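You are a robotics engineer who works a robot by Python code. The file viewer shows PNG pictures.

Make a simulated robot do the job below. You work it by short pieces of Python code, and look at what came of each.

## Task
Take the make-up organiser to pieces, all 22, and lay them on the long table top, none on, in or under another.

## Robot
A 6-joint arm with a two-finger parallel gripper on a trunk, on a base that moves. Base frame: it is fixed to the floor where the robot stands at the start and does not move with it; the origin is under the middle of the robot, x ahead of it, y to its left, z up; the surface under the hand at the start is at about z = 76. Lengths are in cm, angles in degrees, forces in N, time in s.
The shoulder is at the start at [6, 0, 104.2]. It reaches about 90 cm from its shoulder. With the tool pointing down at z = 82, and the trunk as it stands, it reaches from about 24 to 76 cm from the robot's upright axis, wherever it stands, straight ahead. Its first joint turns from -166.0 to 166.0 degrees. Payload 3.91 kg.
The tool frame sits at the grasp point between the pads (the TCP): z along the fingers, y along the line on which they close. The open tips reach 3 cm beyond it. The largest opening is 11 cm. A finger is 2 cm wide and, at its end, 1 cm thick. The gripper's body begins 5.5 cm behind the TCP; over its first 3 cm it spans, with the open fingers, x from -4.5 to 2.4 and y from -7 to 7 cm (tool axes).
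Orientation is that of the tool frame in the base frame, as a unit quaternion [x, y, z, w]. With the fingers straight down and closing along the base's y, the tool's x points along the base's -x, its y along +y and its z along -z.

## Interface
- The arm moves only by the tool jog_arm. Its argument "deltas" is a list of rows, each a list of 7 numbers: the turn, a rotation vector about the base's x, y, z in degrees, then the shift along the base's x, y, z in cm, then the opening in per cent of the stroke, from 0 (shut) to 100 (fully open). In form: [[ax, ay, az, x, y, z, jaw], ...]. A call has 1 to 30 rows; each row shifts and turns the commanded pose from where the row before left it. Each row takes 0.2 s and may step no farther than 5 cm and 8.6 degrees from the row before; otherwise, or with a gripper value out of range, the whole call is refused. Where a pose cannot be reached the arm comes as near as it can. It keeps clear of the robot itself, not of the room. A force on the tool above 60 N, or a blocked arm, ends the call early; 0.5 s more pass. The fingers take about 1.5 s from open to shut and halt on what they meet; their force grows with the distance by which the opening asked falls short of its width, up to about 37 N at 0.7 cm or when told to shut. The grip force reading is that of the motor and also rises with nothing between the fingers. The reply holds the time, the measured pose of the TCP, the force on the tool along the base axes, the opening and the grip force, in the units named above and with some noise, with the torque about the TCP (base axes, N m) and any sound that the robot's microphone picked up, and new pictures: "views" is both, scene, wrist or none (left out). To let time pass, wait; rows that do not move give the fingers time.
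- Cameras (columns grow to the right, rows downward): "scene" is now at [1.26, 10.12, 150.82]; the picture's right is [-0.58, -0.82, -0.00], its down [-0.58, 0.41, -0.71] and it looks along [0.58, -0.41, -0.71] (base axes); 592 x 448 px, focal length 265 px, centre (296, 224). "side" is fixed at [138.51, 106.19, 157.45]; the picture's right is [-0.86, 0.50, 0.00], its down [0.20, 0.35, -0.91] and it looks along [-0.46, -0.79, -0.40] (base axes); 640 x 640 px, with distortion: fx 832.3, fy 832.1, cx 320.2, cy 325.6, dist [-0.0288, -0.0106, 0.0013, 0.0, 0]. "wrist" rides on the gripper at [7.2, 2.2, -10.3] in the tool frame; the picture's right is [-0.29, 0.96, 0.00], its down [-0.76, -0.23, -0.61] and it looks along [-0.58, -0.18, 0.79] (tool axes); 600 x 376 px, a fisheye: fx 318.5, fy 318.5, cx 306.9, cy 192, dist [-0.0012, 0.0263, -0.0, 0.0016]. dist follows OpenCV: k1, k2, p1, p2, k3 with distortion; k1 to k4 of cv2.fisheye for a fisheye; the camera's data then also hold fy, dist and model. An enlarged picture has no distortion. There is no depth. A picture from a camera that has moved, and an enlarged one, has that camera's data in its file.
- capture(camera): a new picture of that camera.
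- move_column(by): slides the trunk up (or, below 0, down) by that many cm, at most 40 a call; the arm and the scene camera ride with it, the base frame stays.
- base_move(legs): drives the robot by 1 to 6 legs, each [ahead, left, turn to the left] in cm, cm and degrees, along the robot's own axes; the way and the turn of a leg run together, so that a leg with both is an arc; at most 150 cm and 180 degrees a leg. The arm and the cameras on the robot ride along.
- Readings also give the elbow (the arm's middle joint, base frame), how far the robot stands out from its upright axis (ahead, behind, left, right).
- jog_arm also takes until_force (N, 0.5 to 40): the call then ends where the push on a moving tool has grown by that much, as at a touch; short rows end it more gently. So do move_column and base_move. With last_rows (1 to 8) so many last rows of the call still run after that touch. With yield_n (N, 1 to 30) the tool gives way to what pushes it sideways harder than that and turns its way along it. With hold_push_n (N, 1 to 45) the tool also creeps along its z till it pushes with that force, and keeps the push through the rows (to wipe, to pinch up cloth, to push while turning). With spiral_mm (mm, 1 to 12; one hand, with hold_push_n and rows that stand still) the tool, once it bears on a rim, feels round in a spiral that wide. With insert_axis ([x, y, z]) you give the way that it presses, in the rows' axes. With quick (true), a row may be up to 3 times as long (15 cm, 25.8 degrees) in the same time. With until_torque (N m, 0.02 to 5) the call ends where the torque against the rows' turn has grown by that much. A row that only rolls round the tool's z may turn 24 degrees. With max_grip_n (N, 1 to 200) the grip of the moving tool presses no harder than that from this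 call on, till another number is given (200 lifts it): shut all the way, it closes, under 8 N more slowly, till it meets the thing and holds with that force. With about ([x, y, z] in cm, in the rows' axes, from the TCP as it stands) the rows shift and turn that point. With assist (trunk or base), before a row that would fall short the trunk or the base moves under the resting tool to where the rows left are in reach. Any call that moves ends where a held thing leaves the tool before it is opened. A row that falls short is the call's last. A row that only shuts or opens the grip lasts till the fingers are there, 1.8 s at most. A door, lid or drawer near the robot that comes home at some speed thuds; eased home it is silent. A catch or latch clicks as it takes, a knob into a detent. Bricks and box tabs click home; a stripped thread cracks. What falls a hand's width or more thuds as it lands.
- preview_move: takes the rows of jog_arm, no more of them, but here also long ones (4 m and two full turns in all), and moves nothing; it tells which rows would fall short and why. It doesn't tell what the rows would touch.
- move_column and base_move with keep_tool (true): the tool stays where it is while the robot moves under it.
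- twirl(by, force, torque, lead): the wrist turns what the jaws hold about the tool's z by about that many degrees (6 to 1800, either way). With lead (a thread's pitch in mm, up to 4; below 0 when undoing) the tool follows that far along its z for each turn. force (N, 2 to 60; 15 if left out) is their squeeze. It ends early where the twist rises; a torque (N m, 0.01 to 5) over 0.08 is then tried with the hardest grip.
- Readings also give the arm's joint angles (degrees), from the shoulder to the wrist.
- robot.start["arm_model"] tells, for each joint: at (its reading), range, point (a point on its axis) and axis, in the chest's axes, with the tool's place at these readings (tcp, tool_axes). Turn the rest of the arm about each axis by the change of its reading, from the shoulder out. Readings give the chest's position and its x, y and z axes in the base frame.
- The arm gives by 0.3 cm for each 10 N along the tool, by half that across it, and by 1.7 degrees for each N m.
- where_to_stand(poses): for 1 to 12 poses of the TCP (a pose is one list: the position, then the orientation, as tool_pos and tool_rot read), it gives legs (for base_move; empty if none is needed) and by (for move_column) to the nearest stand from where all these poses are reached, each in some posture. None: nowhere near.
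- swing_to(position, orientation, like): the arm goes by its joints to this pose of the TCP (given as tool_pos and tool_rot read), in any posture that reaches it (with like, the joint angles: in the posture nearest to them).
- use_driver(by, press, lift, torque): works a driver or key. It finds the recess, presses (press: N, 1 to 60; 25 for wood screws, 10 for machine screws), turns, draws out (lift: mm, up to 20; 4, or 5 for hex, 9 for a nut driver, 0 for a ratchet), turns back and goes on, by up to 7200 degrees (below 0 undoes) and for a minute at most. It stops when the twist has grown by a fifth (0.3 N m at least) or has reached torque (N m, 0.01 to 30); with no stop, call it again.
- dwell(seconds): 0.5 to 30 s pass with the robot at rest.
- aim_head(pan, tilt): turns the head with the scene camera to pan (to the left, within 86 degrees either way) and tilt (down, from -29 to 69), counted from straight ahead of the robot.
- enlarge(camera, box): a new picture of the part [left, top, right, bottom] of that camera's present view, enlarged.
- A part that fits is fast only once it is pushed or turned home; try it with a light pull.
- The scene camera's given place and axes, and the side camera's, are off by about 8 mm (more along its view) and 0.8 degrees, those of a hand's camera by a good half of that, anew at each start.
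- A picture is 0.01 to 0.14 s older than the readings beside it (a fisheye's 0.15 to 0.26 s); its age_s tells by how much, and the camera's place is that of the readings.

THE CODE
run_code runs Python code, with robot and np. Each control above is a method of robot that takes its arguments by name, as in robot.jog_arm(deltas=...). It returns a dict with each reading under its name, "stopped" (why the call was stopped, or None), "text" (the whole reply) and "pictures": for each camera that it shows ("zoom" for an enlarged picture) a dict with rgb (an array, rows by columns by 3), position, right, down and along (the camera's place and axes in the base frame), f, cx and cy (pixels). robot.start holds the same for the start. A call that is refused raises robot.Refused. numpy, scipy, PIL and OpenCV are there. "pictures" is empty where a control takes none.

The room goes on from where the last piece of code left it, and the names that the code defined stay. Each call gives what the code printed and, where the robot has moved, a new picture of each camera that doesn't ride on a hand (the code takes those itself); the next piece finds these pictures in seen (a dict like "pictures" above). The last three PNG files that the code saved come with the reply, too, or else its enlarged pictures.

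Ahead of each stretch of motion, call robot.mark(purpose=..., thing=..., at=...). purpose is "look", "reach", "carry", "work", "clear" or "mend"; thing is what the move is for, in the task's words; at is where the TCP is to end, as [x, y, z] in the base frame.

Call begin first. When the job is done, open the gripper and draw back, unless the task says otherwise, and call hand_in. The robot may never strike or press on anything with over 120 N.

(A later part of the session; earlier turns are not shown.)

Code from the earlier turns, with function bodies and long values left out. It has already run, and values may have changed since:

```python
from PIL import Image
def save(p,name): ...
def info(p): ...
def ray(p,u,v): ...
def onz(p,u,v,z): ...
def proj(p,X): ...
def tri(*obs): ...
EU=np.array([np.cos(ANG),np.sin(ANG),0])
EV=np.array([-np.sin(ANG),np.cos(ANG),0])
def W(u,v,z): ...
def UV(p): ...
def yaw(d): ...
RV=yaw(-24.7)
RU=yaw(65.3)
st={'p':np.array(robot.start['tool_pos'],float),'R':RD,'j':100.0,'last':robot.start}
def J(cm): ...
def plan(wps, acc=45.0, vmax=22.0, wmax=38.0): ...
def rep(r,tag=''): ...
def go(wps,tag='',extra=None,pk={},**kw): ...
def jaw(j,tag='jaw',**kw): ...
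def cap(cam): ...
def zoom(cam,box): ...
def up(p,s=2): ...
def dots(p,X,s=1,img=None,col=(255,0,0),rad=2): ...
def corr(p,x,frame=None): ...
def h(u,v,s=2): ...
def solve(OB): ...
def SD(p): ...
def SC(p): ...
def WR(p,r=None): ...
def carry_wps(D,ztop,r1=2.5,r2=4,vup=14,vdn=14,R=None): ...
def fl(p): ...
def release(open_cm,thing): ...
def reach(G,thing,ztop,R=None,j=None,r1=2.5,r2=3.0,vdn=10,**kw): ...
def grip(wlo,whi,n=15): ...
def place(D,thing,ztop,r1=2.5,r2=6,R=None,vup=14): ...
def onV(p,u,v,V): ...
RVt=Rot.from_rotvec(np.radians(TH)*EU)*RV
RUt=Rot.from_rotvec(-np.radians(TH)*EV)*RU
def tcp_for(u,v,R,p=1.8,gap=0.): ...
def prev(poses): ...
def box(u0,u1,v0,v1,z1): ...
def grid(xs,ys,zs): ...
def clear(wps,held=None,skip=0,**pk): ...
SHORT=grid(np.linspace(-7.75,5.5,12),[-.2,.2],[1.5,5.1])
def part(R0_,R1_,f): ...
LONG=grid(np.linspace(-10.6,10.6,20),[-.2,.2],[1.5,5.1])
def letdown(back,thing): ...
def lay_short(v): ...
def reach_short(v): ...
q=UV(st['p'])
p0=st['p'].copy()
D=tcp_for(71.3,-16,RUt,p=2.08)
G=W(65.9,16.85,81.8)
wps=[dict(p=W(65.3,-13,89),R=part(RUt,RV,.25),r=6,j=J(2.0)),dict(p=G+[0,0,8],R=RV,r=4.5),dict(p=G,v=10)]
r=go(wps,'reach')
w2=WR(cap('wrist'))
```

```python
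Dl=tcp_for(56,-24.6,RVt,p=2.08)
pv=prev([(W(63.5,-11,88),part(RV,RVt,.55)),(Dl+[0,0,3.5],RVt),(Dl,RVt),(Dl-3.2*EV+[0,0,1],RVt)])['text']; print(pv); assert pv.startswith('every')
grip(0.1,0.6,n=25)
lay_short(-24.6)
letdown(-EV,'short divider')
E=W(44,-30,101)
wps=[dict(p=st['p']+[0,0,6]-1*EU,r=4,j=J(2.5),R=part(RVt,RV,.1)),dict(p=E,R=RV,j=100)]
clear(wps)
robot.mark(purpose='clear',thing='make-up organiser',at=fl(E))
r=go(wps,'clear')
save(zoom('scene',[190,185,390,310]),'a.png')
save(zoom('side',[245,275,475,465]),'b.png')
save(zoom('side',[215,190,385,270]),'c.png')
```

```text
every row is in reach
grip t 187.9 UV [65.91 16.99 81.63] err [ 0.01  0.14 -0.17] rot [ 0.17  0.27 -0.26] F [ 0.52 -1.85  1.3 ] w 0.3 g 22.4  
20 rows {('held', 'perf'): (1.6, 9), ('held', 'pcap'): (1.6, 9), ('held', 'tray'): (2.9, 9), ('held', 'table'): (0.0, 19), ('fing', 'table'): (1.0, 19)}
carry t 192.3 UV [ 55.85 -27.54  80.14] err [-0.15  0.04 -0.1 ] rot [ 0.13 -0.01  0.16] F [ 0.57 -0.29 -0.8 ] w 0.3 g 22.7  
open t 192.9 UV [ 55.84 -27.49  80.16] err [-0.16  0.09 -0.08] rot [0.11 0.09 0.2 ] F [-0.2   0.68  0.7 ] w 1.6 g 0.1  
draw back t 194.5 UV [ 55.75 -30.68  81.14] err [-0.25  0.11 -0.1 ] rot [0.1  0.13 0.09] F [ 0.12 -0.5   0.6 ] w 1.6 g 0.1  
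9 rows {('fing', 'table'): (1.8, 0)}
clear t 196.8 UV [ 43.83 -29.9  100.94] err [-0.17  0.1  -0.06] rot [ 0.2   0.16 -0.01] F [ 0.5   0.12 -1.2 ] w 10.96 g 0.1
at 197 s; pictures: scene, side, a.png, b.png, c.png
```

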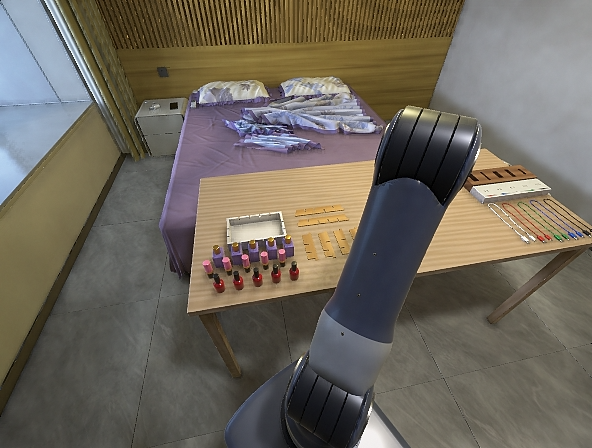

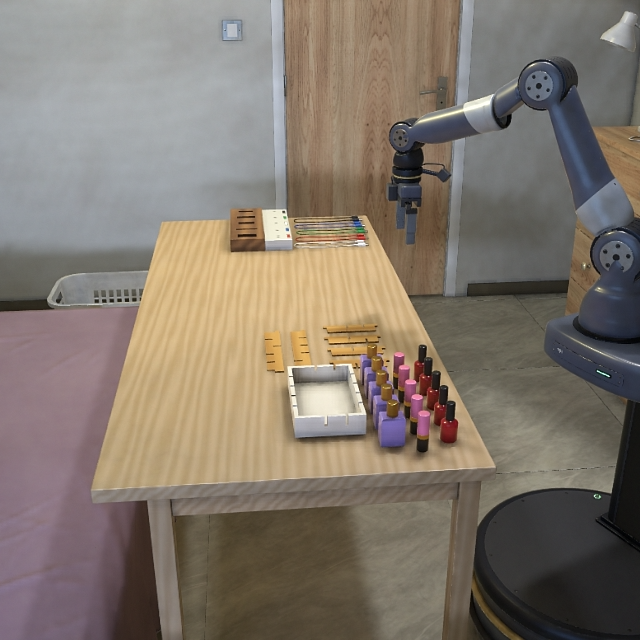

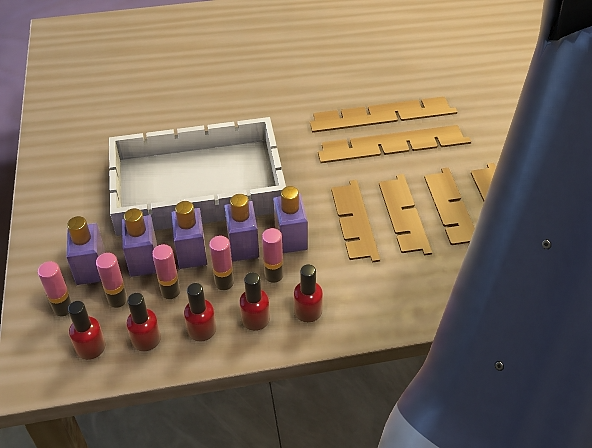

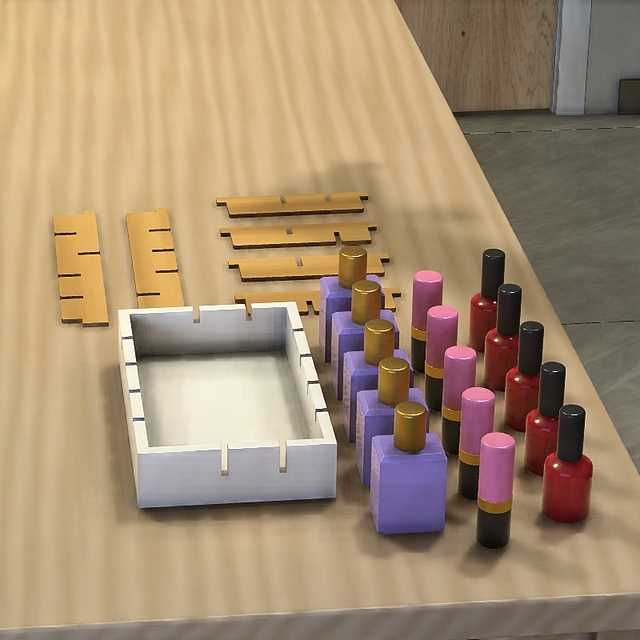

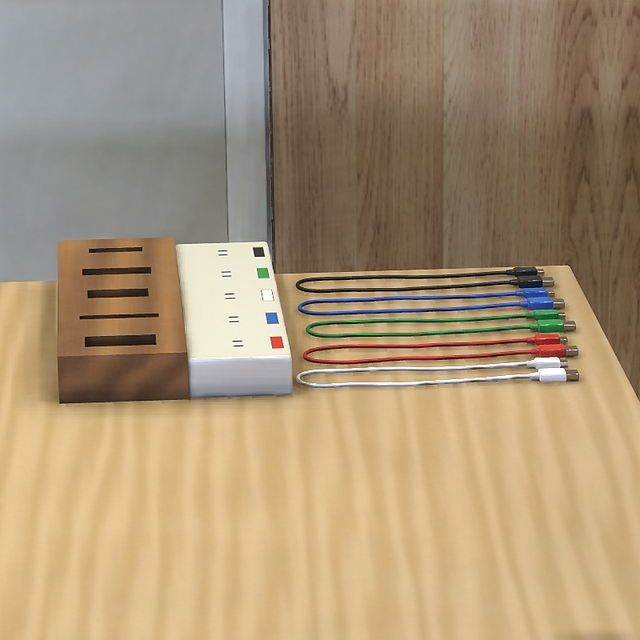

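Request:
hand_in()

```text
Handed in.
```

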